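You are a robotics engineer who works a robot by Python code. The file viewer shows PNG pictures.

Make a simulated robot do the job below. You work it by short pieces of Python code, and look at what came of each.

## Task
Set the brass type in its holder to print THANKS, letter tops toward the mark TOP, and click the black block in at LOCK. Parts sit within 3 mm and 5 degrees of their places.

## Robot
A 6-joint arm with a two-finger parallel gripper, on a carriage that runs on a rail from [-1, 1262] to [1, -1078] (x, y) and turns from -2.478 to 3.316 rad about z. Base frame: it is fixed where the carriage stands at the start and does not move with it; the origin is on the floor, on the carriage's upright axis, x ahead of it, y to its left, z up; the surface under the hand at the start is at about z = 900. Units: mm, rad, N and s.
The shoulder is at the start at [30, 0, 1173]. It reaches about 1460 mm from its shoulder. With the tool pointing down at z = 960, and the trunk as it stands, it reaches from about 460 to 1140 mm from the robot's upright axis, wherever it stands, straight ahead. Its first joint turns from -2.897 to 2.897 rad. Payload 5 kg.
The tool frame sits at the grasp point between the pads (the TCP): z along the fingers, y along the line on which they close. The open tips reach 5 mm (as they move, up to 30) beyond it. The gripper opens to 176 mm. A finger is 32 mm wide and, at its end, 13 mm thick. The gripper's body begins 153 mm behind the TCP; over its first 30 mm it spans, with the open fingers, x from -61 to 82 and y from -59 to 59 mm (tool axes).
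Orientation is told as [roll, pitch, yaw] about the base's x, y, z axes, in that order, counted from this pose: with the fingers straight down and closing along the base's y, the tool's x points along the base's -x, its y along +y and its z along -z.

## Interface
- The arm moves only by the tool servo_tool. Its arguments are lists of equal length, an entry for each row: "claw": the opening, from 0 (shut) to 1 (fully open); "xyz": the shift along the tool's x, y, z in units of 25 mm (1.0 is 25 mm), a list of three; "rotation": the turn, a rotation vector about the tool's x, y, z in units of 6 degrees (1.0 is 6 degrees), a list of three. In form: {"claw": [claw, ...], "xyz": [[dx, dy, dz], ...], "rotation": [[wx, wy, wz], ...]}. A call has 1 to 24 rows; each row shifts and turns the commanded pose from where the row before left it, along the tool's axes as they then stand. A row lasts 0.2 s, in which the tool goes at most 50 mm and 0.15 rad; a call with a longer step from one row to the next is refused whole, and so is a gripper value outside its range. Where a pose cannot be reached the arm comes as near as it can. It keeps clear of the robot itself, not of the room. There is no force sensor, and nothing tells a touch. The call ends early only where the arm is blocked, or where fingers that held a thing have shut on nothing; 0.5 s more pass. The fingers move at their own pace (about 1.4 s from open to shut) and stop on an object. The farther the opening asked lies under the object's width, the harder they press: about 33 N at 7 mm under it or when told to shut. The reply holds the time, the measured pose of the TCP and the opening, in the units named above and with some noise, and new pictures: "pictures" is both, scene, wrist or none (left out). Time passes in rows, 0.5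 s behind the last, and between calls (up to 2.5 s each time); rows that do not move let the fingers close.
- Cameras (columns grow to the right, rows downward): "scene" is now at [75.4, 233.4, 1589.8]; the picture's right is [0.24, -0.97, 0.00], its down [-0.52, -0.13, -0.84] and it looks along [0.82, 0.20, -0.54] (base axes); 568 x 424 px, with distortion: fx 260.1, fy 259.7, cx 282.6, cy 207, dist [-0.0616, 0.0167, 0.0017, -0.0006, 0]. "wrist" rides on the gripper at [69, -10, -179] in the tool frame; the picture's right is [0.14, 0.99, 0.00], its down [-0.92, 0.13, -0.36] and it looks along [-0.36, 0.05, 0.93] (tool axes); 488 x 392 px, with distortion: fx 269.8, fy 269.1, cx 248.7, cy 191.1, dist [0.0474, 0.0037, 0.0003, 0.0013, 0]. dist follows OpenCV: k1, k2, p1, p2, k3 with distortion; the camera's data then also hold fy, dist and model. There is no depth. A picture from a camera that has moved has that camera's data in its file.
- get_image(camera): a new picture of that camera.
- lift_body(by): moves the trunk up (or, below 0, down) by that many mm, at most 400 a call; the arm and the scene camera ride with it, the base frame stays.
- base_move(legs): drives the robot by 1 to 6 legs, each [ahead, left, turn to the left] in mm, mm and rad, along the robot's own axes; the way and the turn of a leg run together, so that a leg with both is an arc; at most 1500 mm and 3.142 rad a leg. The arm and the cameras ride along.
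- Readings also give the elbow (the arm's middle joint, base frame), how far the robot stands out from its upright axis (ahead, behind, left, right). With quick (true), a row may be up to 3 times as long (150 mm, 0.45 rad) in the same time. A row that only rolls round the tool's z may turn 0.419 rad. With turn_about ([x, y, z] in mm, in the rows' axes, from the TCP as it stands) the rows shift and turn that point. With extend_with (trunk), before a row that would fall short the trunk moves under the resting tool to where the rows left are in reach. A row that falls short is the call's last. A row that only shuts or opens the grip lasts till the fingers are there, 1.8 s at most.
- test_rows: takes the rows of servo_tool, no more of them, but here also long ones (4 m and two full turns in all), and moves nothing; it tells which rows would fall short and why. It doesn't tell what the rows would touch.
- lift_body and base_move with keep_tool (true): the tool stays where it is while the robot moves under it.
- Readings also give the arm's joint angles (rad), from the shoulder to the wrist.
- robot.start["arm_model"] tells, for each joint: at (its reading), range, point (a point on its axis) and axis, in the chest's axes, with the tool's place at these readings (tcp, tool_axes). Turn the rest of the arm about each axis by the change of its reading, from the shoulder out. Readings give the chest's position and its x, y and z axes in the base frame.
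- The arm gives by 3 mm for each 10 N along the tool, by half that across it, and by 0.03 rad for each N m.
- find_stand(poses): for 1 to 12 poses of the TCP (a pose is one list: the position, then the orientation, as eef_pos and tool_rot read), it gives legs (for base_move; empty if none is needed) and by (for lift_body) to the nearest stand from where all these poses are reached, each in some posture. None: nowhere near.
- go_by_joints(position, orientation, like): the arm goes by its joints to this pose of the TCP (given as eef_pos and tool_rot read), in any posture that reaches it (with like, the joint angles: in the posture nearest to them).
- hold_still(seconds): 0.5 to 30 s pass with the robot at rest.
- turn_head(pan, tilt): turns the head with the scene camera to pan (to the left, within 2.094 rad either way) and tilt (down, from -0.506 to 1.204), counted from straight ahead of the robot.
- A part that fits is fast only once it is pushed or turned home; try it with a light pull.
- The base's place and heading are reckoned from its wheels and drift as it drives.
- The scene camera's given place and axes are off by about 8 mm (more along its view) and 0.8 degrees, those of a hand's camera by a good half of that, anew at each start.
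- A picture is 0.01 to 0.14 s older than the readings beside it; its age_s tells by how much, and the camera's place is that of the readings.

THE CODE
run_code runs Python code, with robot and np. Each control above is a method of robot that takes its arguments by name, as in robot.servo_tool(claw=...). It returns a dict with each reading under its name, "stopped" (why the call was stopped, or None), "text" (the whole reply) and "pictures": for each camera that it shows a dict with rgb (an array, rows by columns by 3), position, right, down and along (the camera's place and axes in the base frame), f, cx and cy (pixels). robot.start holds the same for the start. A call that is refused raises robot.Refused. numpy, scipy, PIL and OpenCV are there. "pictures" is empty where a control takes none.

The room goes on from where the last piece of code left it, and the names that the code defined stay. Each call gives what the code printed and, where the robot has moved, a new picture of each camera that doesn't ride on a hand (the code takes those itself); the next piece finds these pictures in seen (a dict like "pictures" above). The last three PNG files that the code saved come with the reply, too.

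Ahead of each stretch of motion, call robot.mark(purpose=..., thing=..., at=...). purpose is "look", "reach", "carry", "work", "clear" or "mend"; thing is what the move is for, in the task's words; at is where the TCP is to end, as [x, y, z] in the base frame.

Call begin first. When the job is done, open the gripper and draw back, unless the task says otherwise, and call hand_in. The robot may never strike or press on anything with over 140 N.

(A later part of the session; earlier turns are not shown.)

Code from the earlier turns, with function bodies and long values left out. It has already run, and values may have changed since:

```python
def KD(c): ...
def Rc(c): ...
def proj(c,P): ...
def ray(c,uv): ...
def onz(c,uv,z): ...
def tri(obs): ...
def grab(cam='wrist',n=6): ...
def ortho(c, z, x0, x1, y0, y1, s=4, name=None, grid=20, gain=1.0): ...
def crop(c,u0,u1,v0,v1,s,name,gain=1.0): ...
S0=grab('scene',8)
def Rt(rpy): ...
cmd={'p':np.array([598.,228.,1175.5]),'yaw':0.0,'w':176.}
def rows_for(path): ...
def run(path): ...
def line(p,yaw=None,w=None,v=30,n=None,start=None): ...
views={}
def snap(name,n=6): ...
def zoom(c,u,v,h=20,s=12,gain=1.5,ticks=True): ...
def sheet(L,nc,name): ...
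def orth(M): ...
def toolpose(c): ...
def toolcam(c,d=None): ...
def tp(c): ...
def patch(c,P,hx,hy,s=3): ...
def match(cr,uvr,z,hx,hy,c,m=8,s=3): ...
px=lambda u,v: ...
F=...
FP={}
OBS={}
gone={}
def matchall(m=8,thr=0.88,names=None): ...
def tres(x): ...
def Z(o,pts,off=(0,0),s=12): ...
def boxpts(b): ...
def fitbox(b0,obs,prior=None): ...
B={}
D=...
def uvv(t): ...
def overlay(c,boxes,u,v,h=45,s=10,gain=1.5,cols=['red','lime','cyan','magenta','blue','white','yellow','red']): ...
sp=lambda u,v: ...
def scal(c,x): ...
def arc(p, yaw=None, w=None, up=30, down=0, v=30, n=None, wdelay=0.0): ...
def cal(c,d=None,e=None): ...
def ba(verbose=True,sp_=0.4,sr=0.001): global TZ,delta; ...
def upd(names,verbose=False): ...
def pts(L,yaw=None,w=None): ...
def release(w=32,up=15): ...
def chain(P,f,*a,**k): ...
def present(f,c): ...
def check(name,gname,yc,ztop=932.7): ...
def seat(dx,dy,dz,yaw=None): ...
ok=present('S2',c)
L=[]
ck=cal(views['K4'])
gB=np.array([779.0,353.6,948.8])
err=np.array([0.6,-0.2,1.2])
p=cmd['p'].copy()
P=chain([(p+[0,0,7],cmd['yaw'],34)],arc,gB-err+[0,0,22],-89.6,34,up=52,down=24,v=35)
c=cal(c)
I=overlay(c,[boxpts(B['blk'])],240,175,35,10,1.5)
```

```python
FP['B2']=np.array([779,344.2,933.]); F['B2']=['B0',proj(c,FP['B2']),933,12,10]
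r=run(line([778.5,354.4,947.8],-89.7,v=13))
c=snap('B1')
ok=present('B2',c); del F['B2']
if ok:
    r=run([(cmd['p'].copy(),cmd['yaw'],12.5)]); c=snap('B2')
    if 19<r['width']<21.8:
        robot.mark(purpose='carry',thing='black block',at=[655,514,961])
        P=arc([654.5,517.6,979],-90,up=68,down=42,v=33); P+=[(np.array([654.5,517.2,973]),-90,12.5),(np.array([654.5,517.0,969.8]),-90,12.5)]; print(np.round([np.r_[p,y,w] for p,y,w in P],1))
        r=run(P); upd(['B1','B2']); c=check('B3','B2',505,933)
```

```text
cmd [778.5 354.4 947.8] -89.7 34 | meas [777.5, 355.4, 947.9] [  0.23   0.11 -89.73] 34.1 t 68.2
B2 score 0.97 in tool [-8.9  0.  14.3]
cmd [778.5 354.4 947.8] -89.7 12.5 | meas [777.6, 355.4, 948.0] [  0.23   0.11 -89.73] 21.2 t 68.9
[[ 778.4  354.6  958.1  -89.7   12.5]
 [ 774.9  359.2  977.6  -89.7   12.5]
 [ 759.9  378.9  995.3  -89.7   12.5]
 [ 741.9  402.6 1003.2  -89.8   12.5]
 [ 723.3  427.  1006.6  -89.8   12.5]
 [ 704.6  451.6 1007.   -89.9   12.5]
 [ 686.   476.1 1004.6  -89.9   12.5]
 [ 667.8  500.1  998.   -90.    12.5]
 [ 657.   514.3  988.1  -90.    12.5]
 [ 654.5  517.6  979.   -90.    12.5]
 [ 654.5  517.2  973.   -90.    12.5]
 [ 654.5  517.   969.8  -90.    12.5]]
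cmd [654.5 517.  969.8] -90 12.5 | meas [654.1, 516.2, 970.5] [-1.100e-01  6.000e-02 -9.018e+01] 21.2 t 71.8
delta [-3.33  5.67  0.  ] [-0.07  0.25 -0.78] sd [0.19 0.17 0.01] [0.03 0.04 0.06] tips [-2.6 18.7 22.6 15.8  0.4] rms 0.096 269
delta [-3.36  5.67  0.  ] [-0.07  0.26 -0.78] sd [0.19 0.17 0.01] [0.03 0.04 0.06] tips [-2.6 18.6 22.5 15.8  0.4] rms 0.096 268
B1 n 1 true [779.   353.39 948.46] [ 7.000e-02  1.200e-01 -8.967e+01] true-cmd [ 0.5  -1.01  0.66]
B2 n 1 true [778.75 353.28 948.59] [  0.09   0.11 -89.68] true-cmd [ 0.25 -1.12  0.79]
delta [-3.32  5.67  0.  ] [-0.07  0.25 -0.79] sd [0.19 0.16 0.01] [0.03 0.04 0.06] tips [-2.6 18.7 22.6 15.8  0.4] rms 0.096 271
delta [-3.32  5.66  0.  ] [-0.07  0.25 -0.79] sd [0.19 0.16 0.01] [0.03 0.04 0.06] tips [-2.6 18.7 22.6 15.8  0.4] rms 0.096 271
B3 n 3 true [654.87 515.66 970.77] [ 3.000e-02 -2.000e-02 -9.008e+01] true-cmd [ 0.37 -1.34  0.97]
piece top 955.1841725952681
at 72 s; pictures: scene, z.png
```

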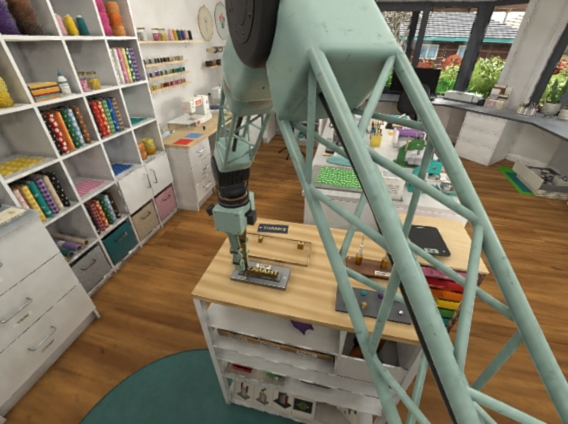

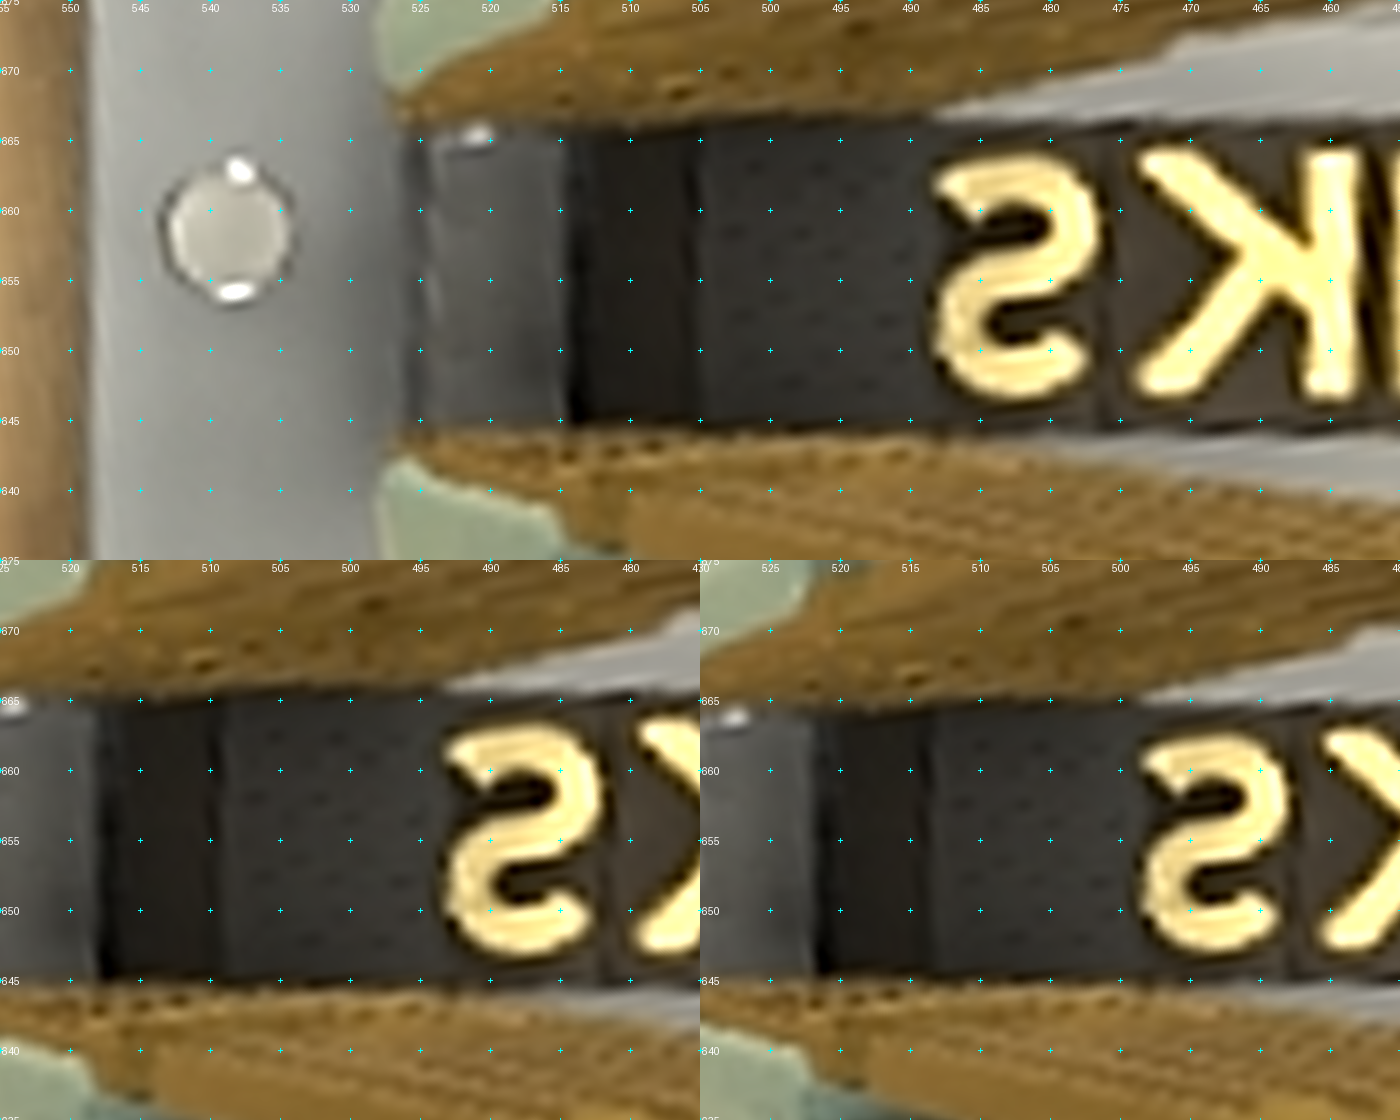

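```python
p=cmd['p'].copy()
r=run(pts([p+d for d in [(-0.2,-1.5,-0.8),(-0.25,-1.8,-2.8),(-0.25,-1.8,-6),(-0.25,-1.8,-9.2),(-0.25,-1.8,-11.5)]],-90.0))
c=check('B4','B2',505,933)
sheet([zoom(views[k],240,180,35,10,2.5) for k in ['B3','B4']],2,'b.png')
```

```text
cmd [654.2 515.2 958.3] -90.0 12.5 | meas [654.8, 515.2, 959.8] [-1.100e-01  6.000e-02 -9.007e+01] 21.2 t 73.0
delta [-3.32  5.66  0.  ] [-0.07  0.25 -0.79] sd [0.19 0.16 0.01] [0.03 0.03 0.06] tips [-2.6 18.7 22.5 15.8  0.4] rms 0.096 275
delta [-3.32  5.66  0.  ] [-0.07  0.25 -0.79] sd [0.19 0.16 0.01] [0.03 0.03 0.06] tips [-2.6 18.7 22.5 15.8  0.4] rms 0.096 275
B4 n 4 true [654.85 514.73 960.46] [-4.000e-02  1.200e-01 -9.012e+01] true-cmd [ 0.6  -0.47  2.16]
piece top 944.9141004024254
at 73 s; pictures: scene, z.png, b.png
```

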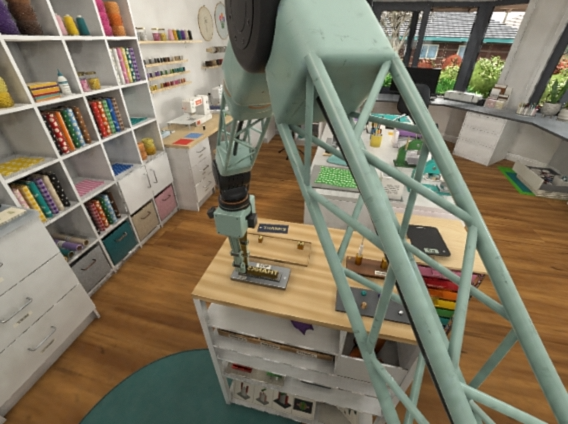

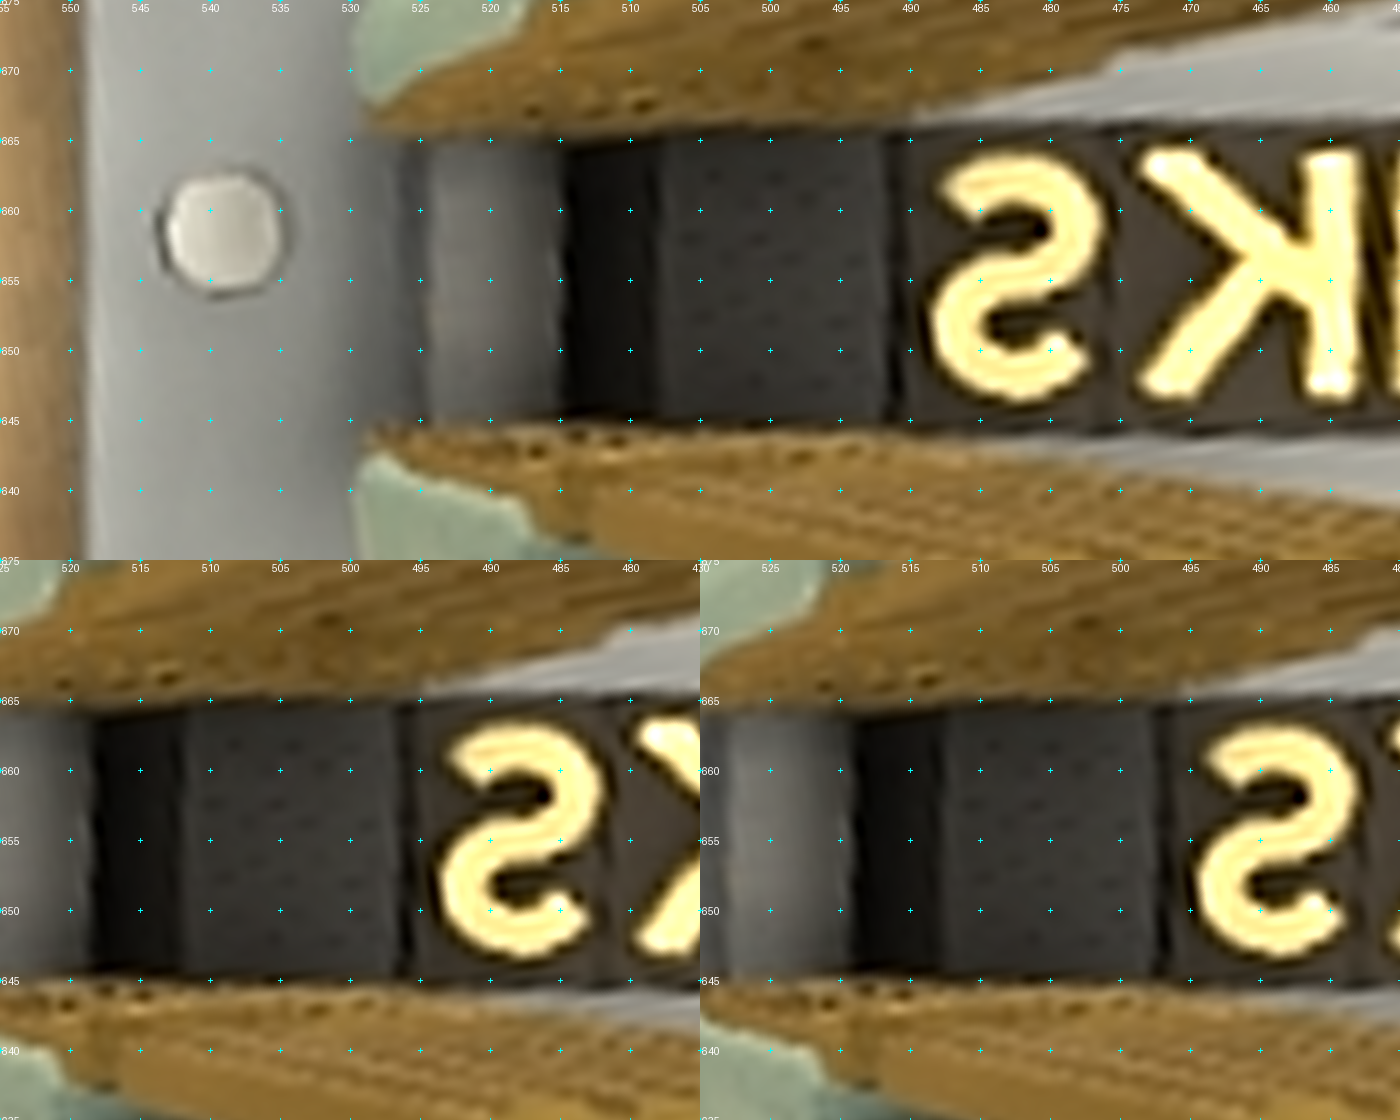

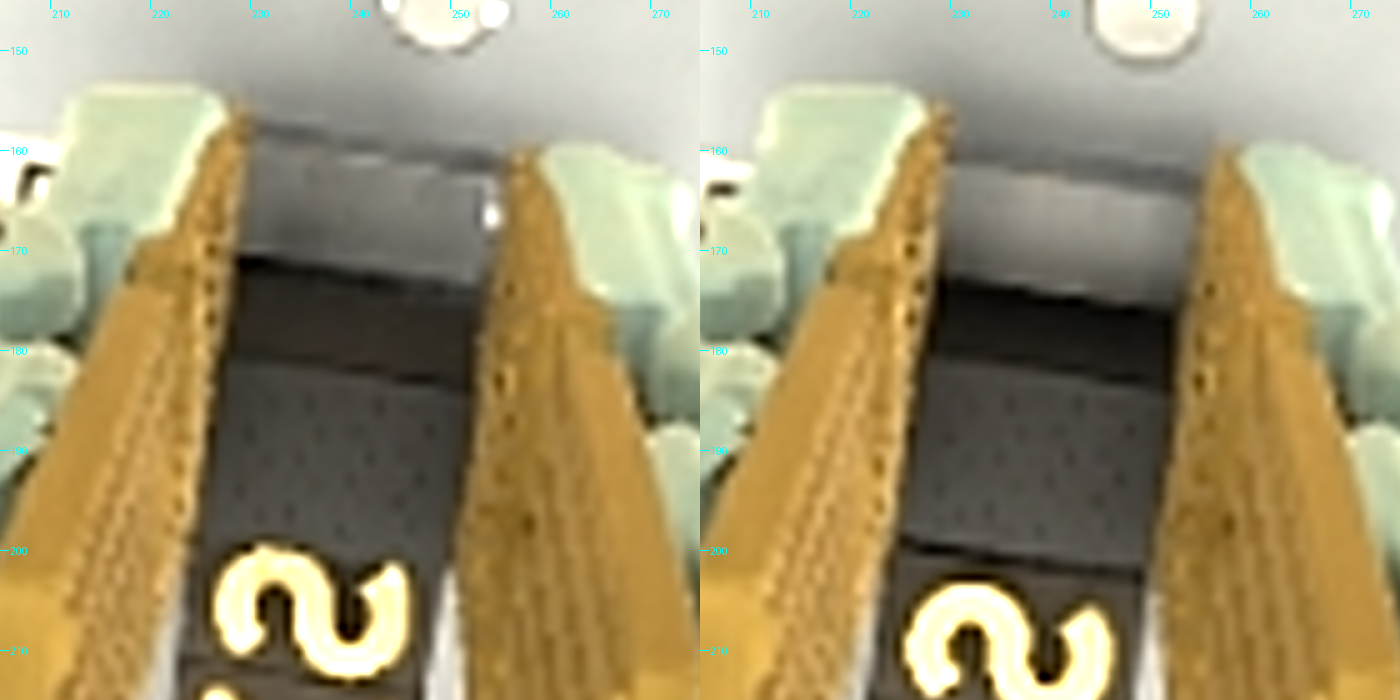

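```python
robot.mark(purpose='work',thing='black block',at=[655,515,959])
p=cmd['p'].copy()
r=run(pts([p+[0,0,d] for d in [-2,-4.5,-6.8,-8.5]]))
c=check('B5','B2',505,933)
sheet([zoom(views[k],240,180,35,10,2.5) for k in ['B4','B5']],2,'b.png'); print(r['text'])
```

```text
cmd [654.2 515.2 949.8] -90.0 12.5 | meas [653.9, 516.2, 958.4] [ -0.11   0.17 -90.07] 21.2 t 74.1
delta [-3.32  5.64  0.  ] [-0.08  0.25 -0.79] sd [0.19 0.16 0.01] [0.03 0.03 0.06] tips [-2.6 18.7 22.5 15.8  0.4] rms 0.101 280
delta [-3.32  5.65  0.  ] [-0.08  0.25 -0.79] sd [0.19 0.16 0.01] [0.03 0.03 0.06] tips [-2.6 18.7 22.5 15.8  0.4] rms 0.099 279
B5 n 4 true [655.13 515.73 957.62] [ 1.100e-01  8.000e-02 -9.011e+01] true-cmd [0.88 0.53 7.82]
piece top 942.0788859185781
time_s: 74.1
eef_pos: [653.9, 516.2, 958.4]
tool_rot: [-0.002, 0.003, -1.572]
width: 21.2
joint angles: [-0.689, 0.742, 0.0, 1.696, 0.005, 0.702, 2.26]
elbow: [394.0, 299.6, 1623.1]
joints allow a turn about the tool's z of: [0.698, -5.236]
trunk travel left (down, up): [-140.0, 210.0]
robot x, y, heading: [3.4, 4.1, -0.002]
stands out: [727.0, 247.0, 1492.0, 1308.0]
chest position: [-0.1, -0.7, 1171.9]
chest axes: [[1.0, 0.0001, 0.0007], [-0.0001, 1.0, 0.0003], [-0.0007, -0.0003, 1.0]]
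head pan, tilt: [0.241, 0.565]
at 74 s; pictures: scene, z.png, b.png
```

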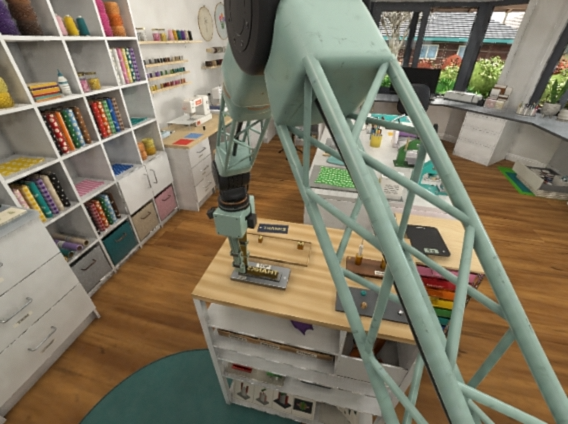

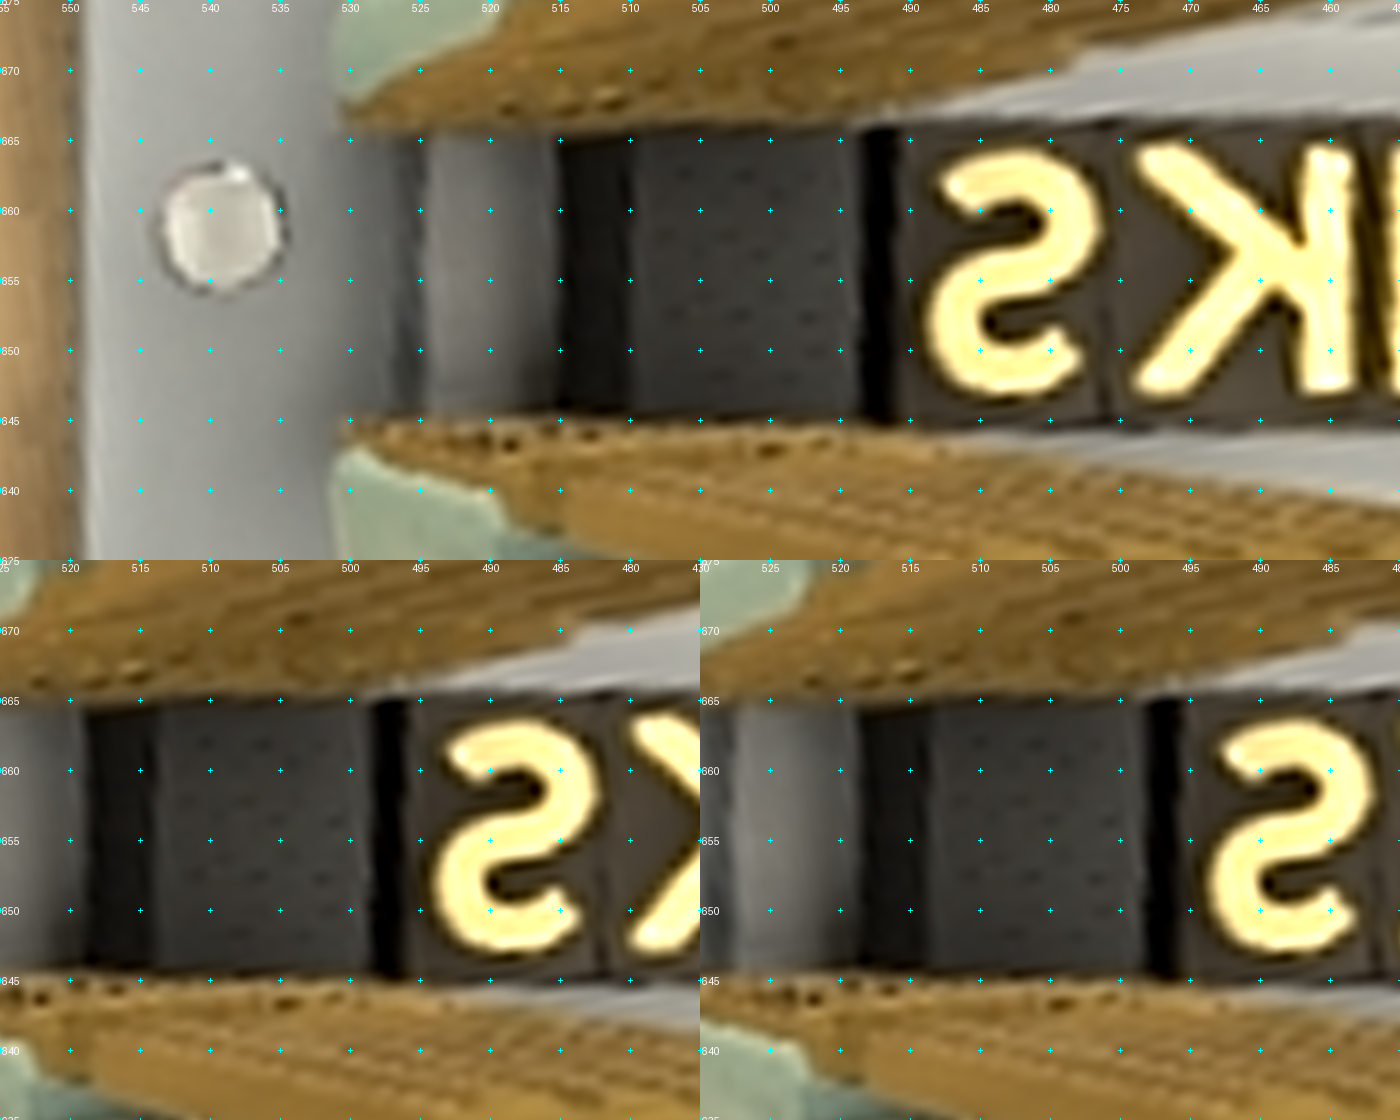

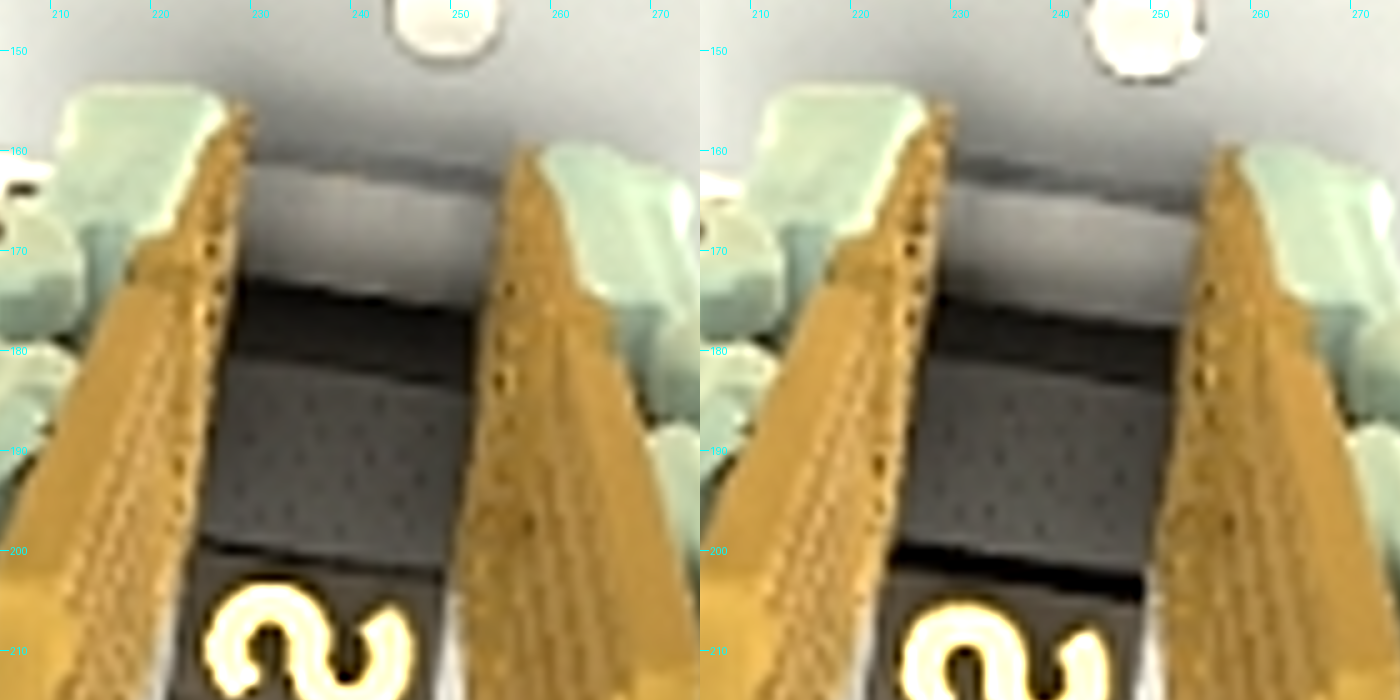

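```python
p=cmd['p'].copy()
r=run(pts([(p[0],p[1]+dy,z) for dy,z in [(0.2,953),(0.5,956.5),(0.6,958.6),(0.6,959.8)]]))
c=check('B6','B2',505,933)
sheet([zoom(views[k],240,180,35,10,2.5) for k in ['B5','B6']],2,'b.png'); print(r['text'])
```

```text
cmd [654.2 515.8 959.8] -90.0 12.5 | meas [653.9, 516.2, 958.4] [ -0.23   0.17 -90.07] 21.2 t 75.1
delta [-3.31  5.65  0.  ] [-0.08  0.25 -0.79] sd [0.19 0.16 0.01] [0.03 0.03 0.06] tips [-2.6 18.7 22.6 15.8  0.4] rms 0.099 283
delta [-3.31  5.65  0.  ] [-0.08  0.25 -0.79] sd [0.19 0.16 0.01] [0.03 0.03 0.06] tips [-2.6 18.7 22.6 15.8  0.4] rms 0.099 283
B6 n 4 true [654.87 515.8  958.24] [ 1.000e-02  1.300e-01 -9.009e+01] true-cmd [ 0.62  0.   -1.56]
piece top 942.7054933425972
time_s: 75.1
eef_pos: [653.9, 516.2, 958.4]
tool_rot: [-0.004, 0.003, -1.572]
width: 21.2
joint angles: [-0.689, 0.74, 0.0, 1.698, 0.005, 0.7, 2.26]
elbow: [394.9, 300.3, 1621.9]
joints allow a turn about the tool's z of: [0.698, -5.236]
trunk travel left (down, up): [-140.0, 210.0]
robot x, y, heading: [3.4, 4.1, -0.002]
stands out: [727.0, 247.0, 1492.0, 1308.0]
chest position: [-0.4, 0.4, 1172.0]
chest axes: [[1.0, -0.0001, -0.0001], [0.0001, 1.0, -0.0002], [0.0001, 0.0002, 1.0]]
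head pan, tilt: [0.241, 0.565]
at 75 s; pictures: scene, z.png, b.png
```

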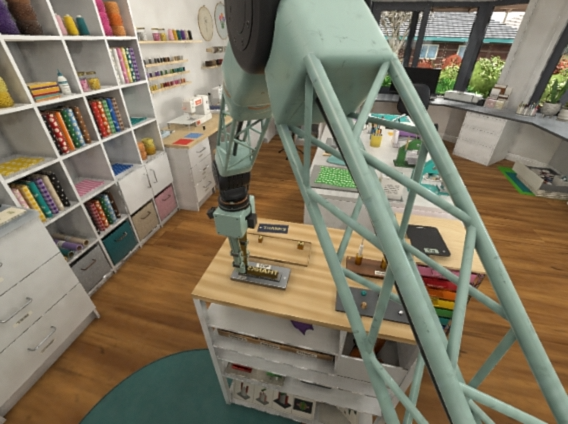

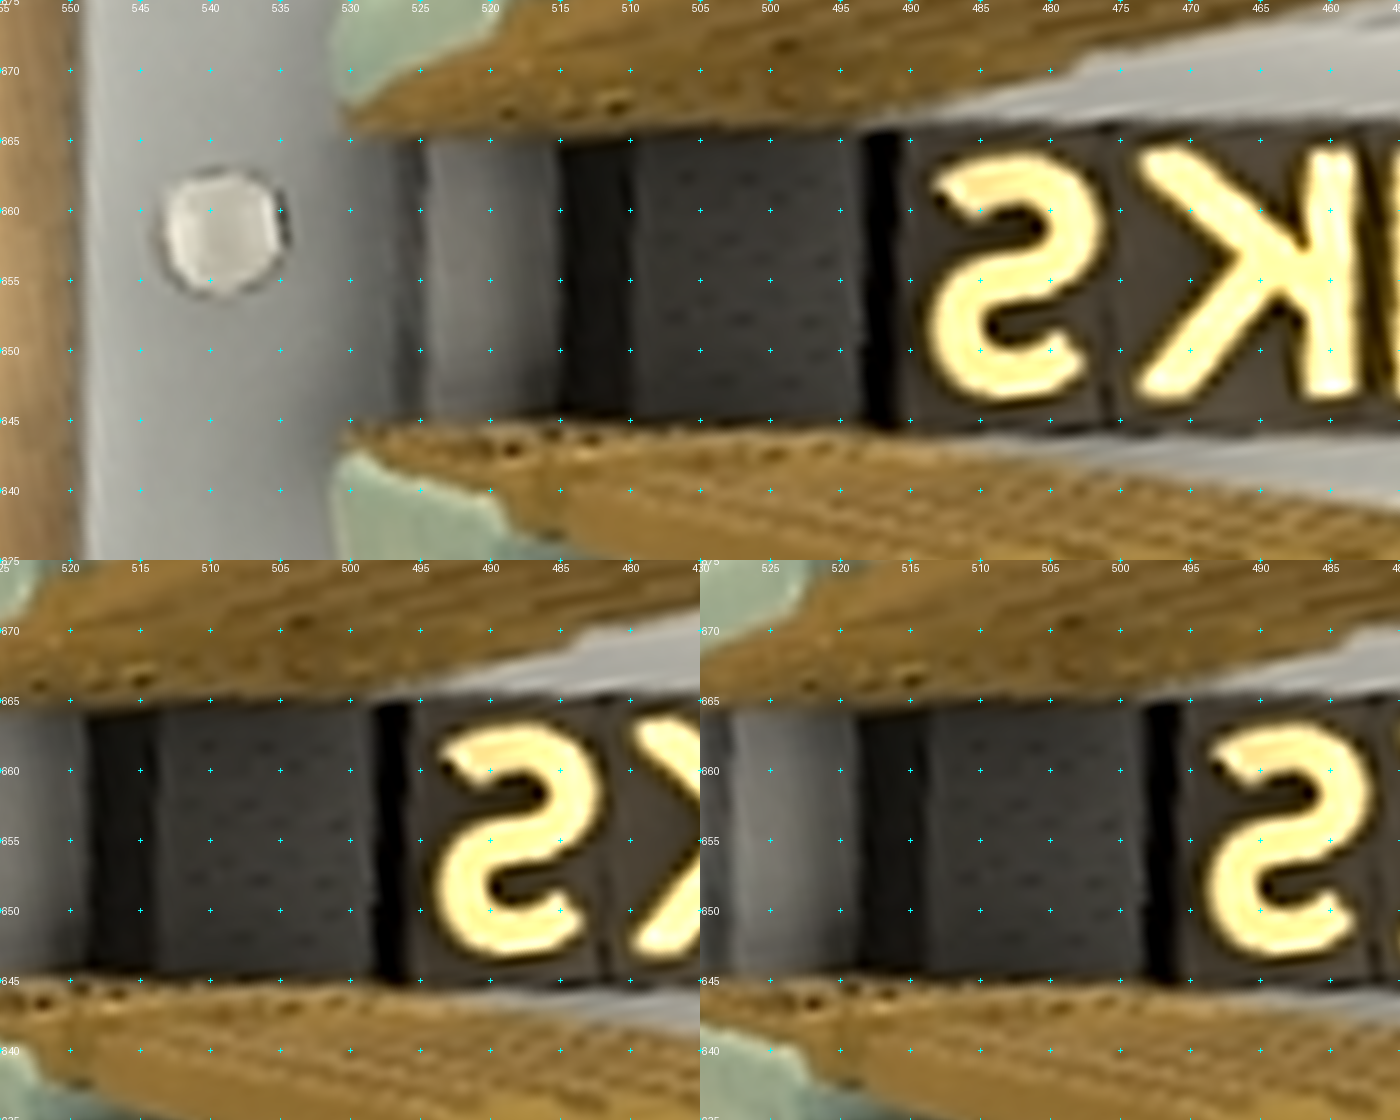

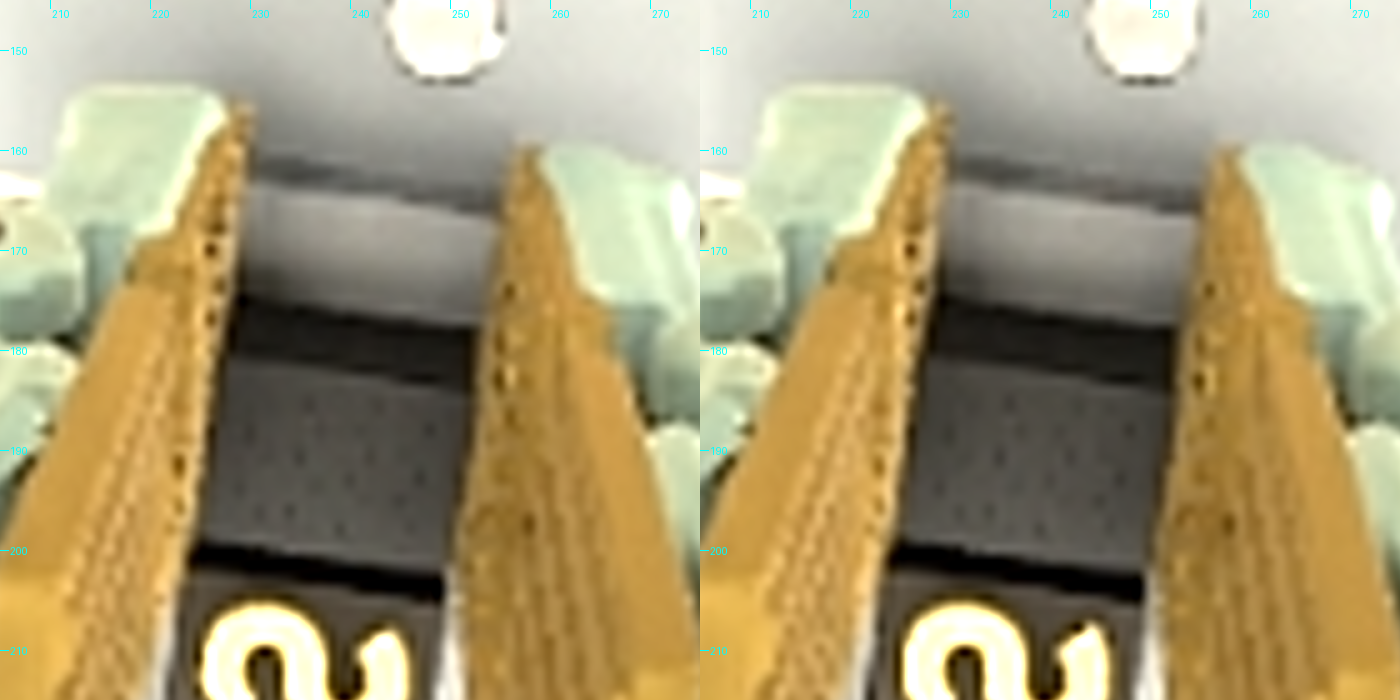

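```python
robot.mark(purpose='clear',thing='black block',at=[654,480,1080])
p=cmd['p'].copy()
P=chain([(p,cmd['yaw'],40),(p+[0,0,6],cmd['yaw'],50)],arc,[654,480,1080],-90,120,up=50,down=15,v=35)
r=run(P); c=snap('E0'); upd(['E0'],False); c=cal(c); crop(c,0,488,0,392,3,'w.png',1.3)
a=ortho(c,945,620,720,360,550,7,grid=10,gain=1.4); a.save('o.png')
S2=grab('scene',8); sheet([crop(S0,180,440,200,340,5,None),crop(S2,180,440,200,340,5,None)],1,'s.png')
```

```text
cmd [ 654.  480. 1080.] -90.0 120 | meas [653.3, 480.6, 1081.5] [-1.100e-01  6.000e-02 -9.007e+01] 120.0 t 77.6
delta [-3.36  5.64  0.  ] [-0.08  0.26 -0.79] sd [0.19 0.16 0.01] [0.03 0.03 0.06] tips [-2.6 18.6 22.5 15.8  0.4] rms 0.1 296
delta [-3.36  5.64  0.  ] [-0.08  0.26 -0.79] sd [0.19 0.16 0.01] [0.03 0.03 0.06] tips [-2.6 18.6 22.5 15.8  0.4] rms 0.099 296
E0 n 12 true [ 653.42  479.54 1081.71] [ 1.200e-01  9.000e-02 -9.022e+01] true-cmd [-0.58 -0.46  1.71]
at 78 s; pictures: scene, w.png, o.png, s.png
```

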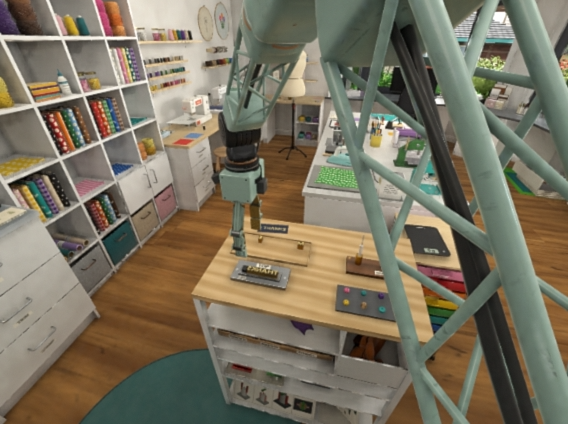

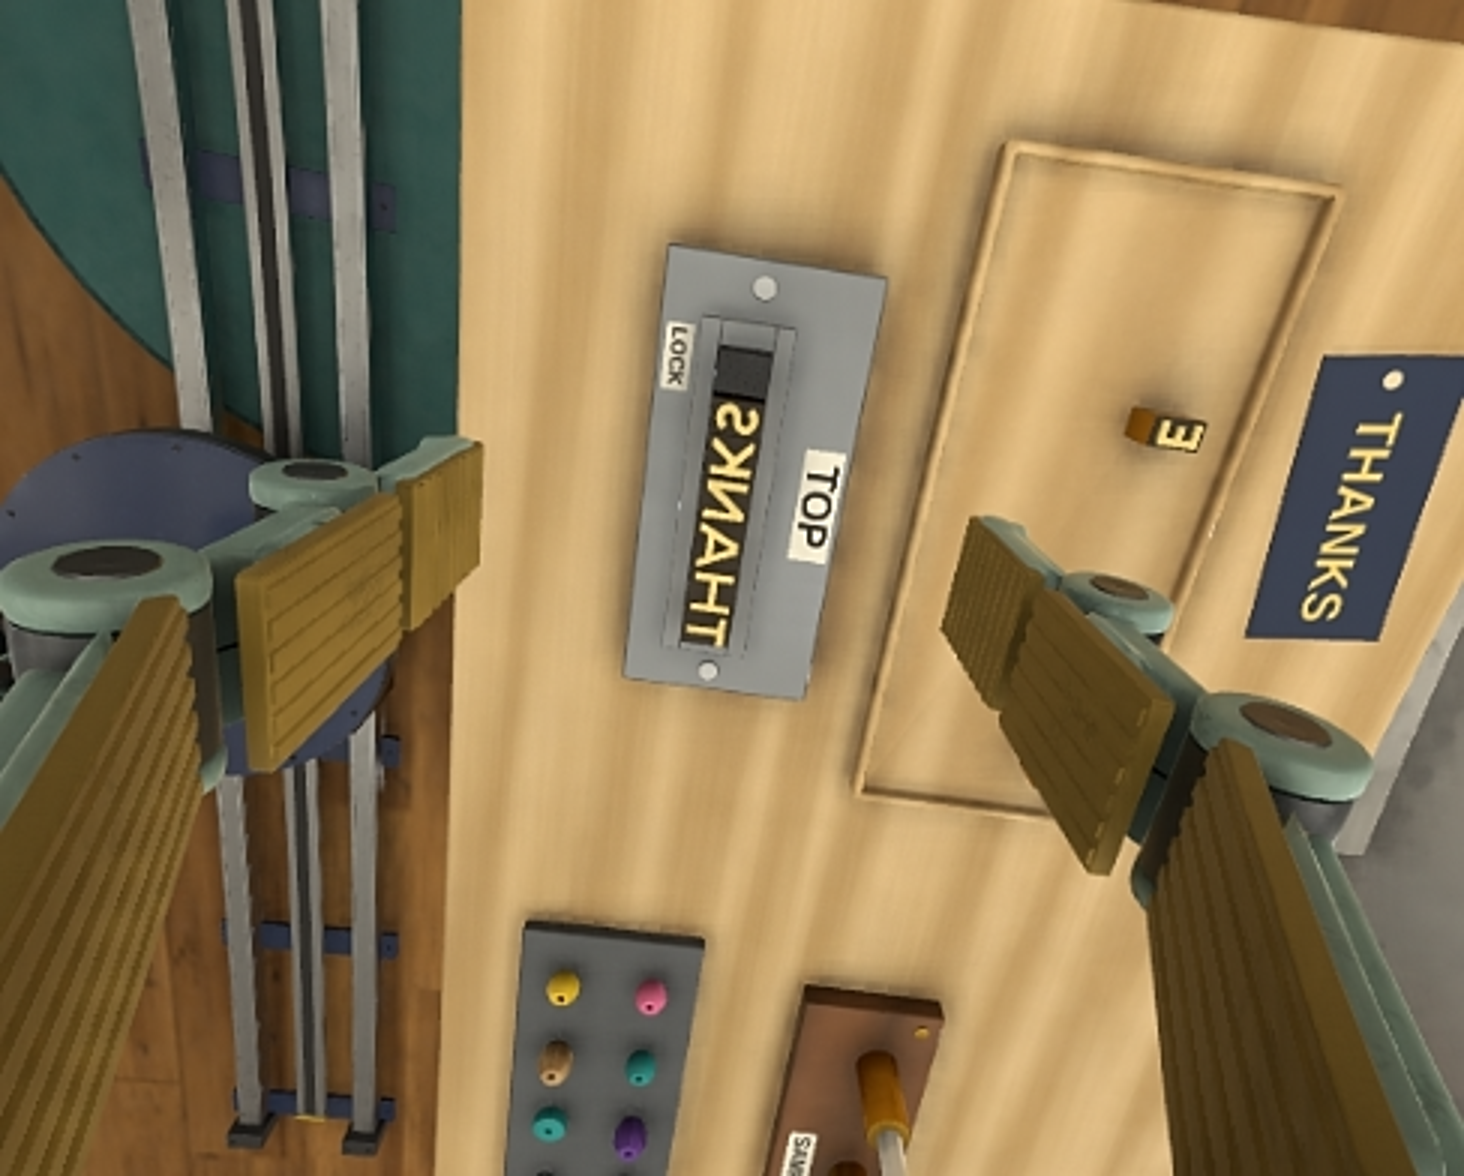

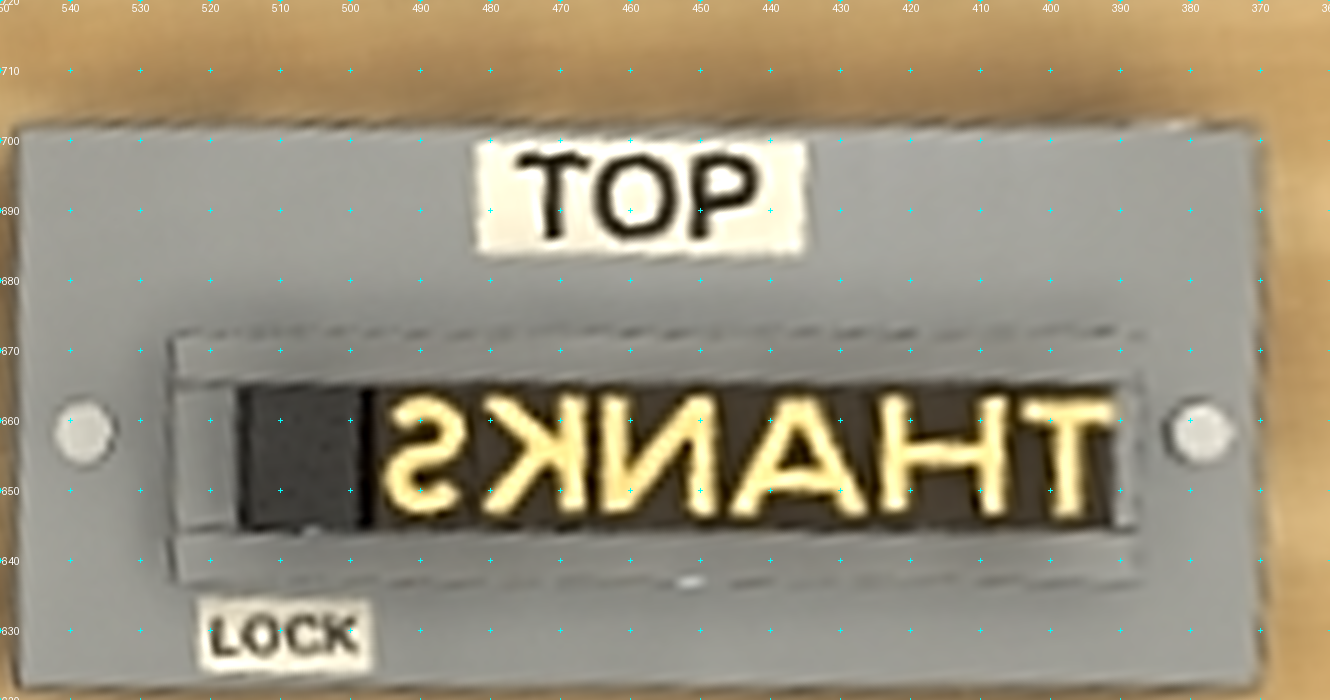

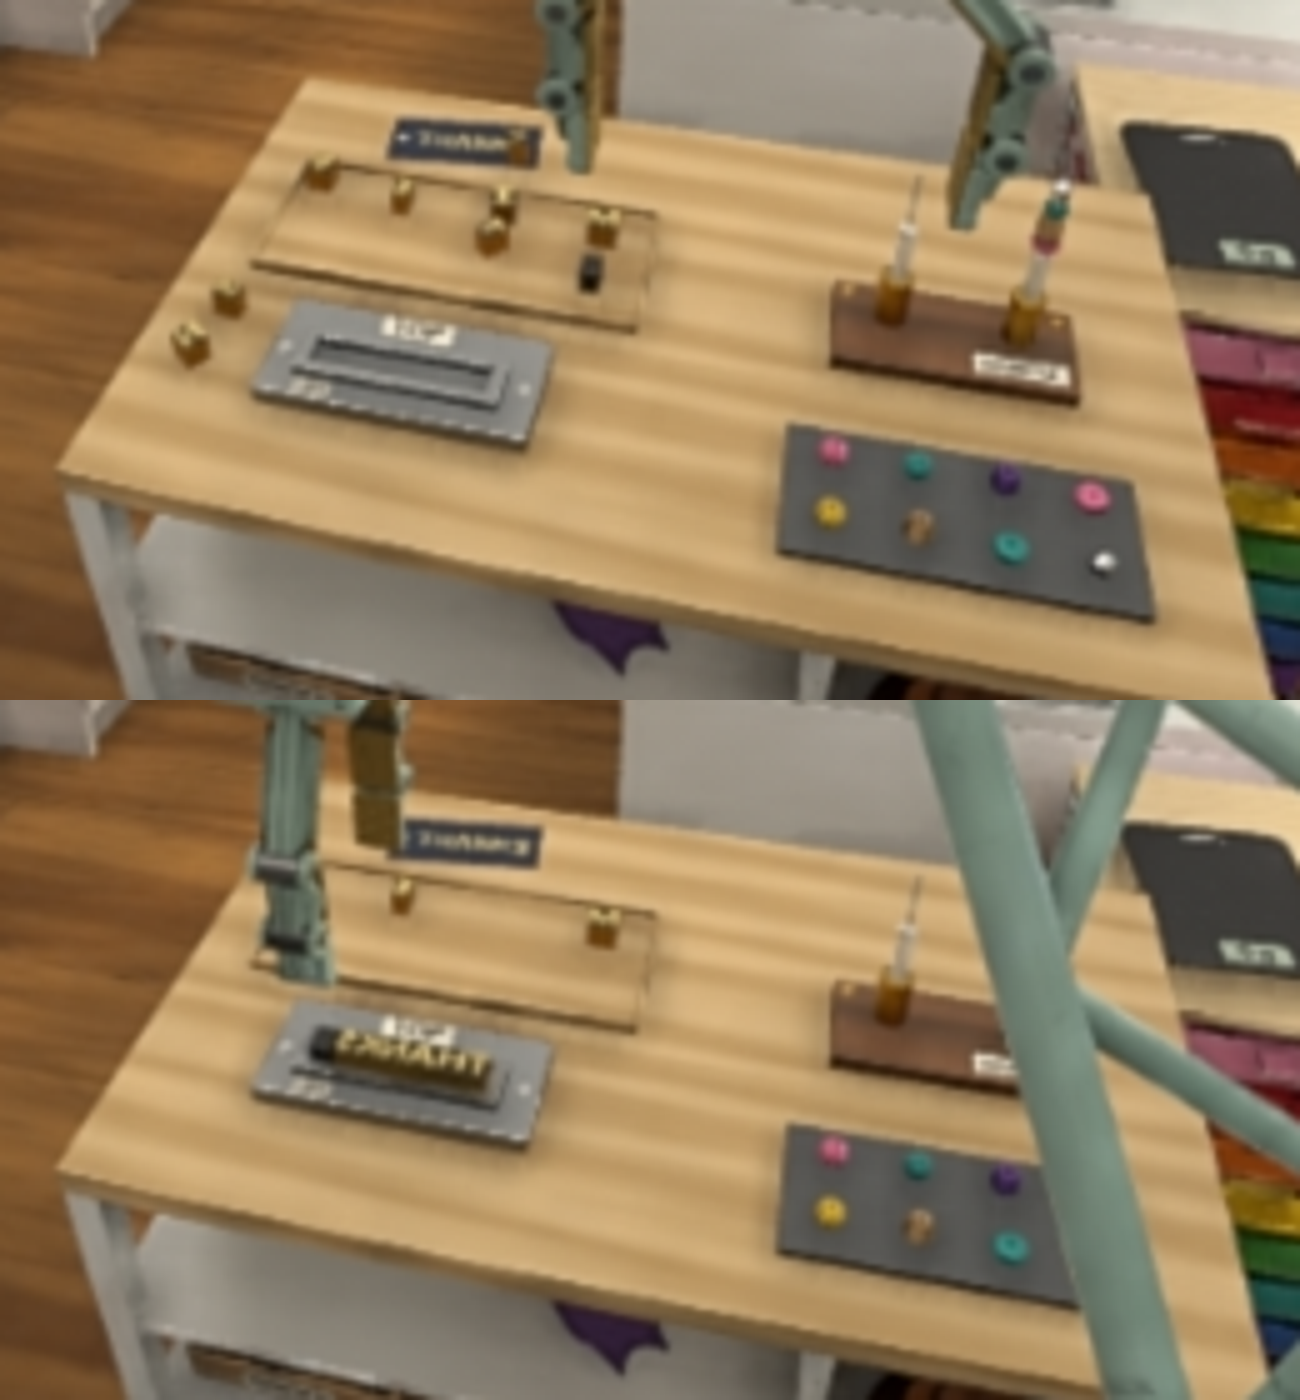

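```python
c=cal(views['E0'])
for n,y in zip('THANKS',[397.5,415.3,436,456,473.5,489]):
    uv=proj(c,np.array([654.8,y,945.])); o=[(c,uv)]
    for k in ['B6','B3','B0','B1','S0','S1']:
        cc=cal(views[k]); q,sc=match(c,uv,945,7,6,cc,3)
        if q is not None and sc>0.9: o.append((cc,q))
    print(n,len(o),tri(o)[0].round(1) if len(o)>1 else None)
```

```text
T 5 [654.9 397.3 945. ]
H 5 [654.9 415.2 945. ]
A 6 [654.9 435.9 945. ]
N 5 [654.8 456.  945.1]
K 5 [654.8 473.4 945.1]
S 3 [654.8 489.2 945.9]
at 78 s; pictures: none, as the robot has not moved
```

Request:
hand_in()

```text
Handed in.
```

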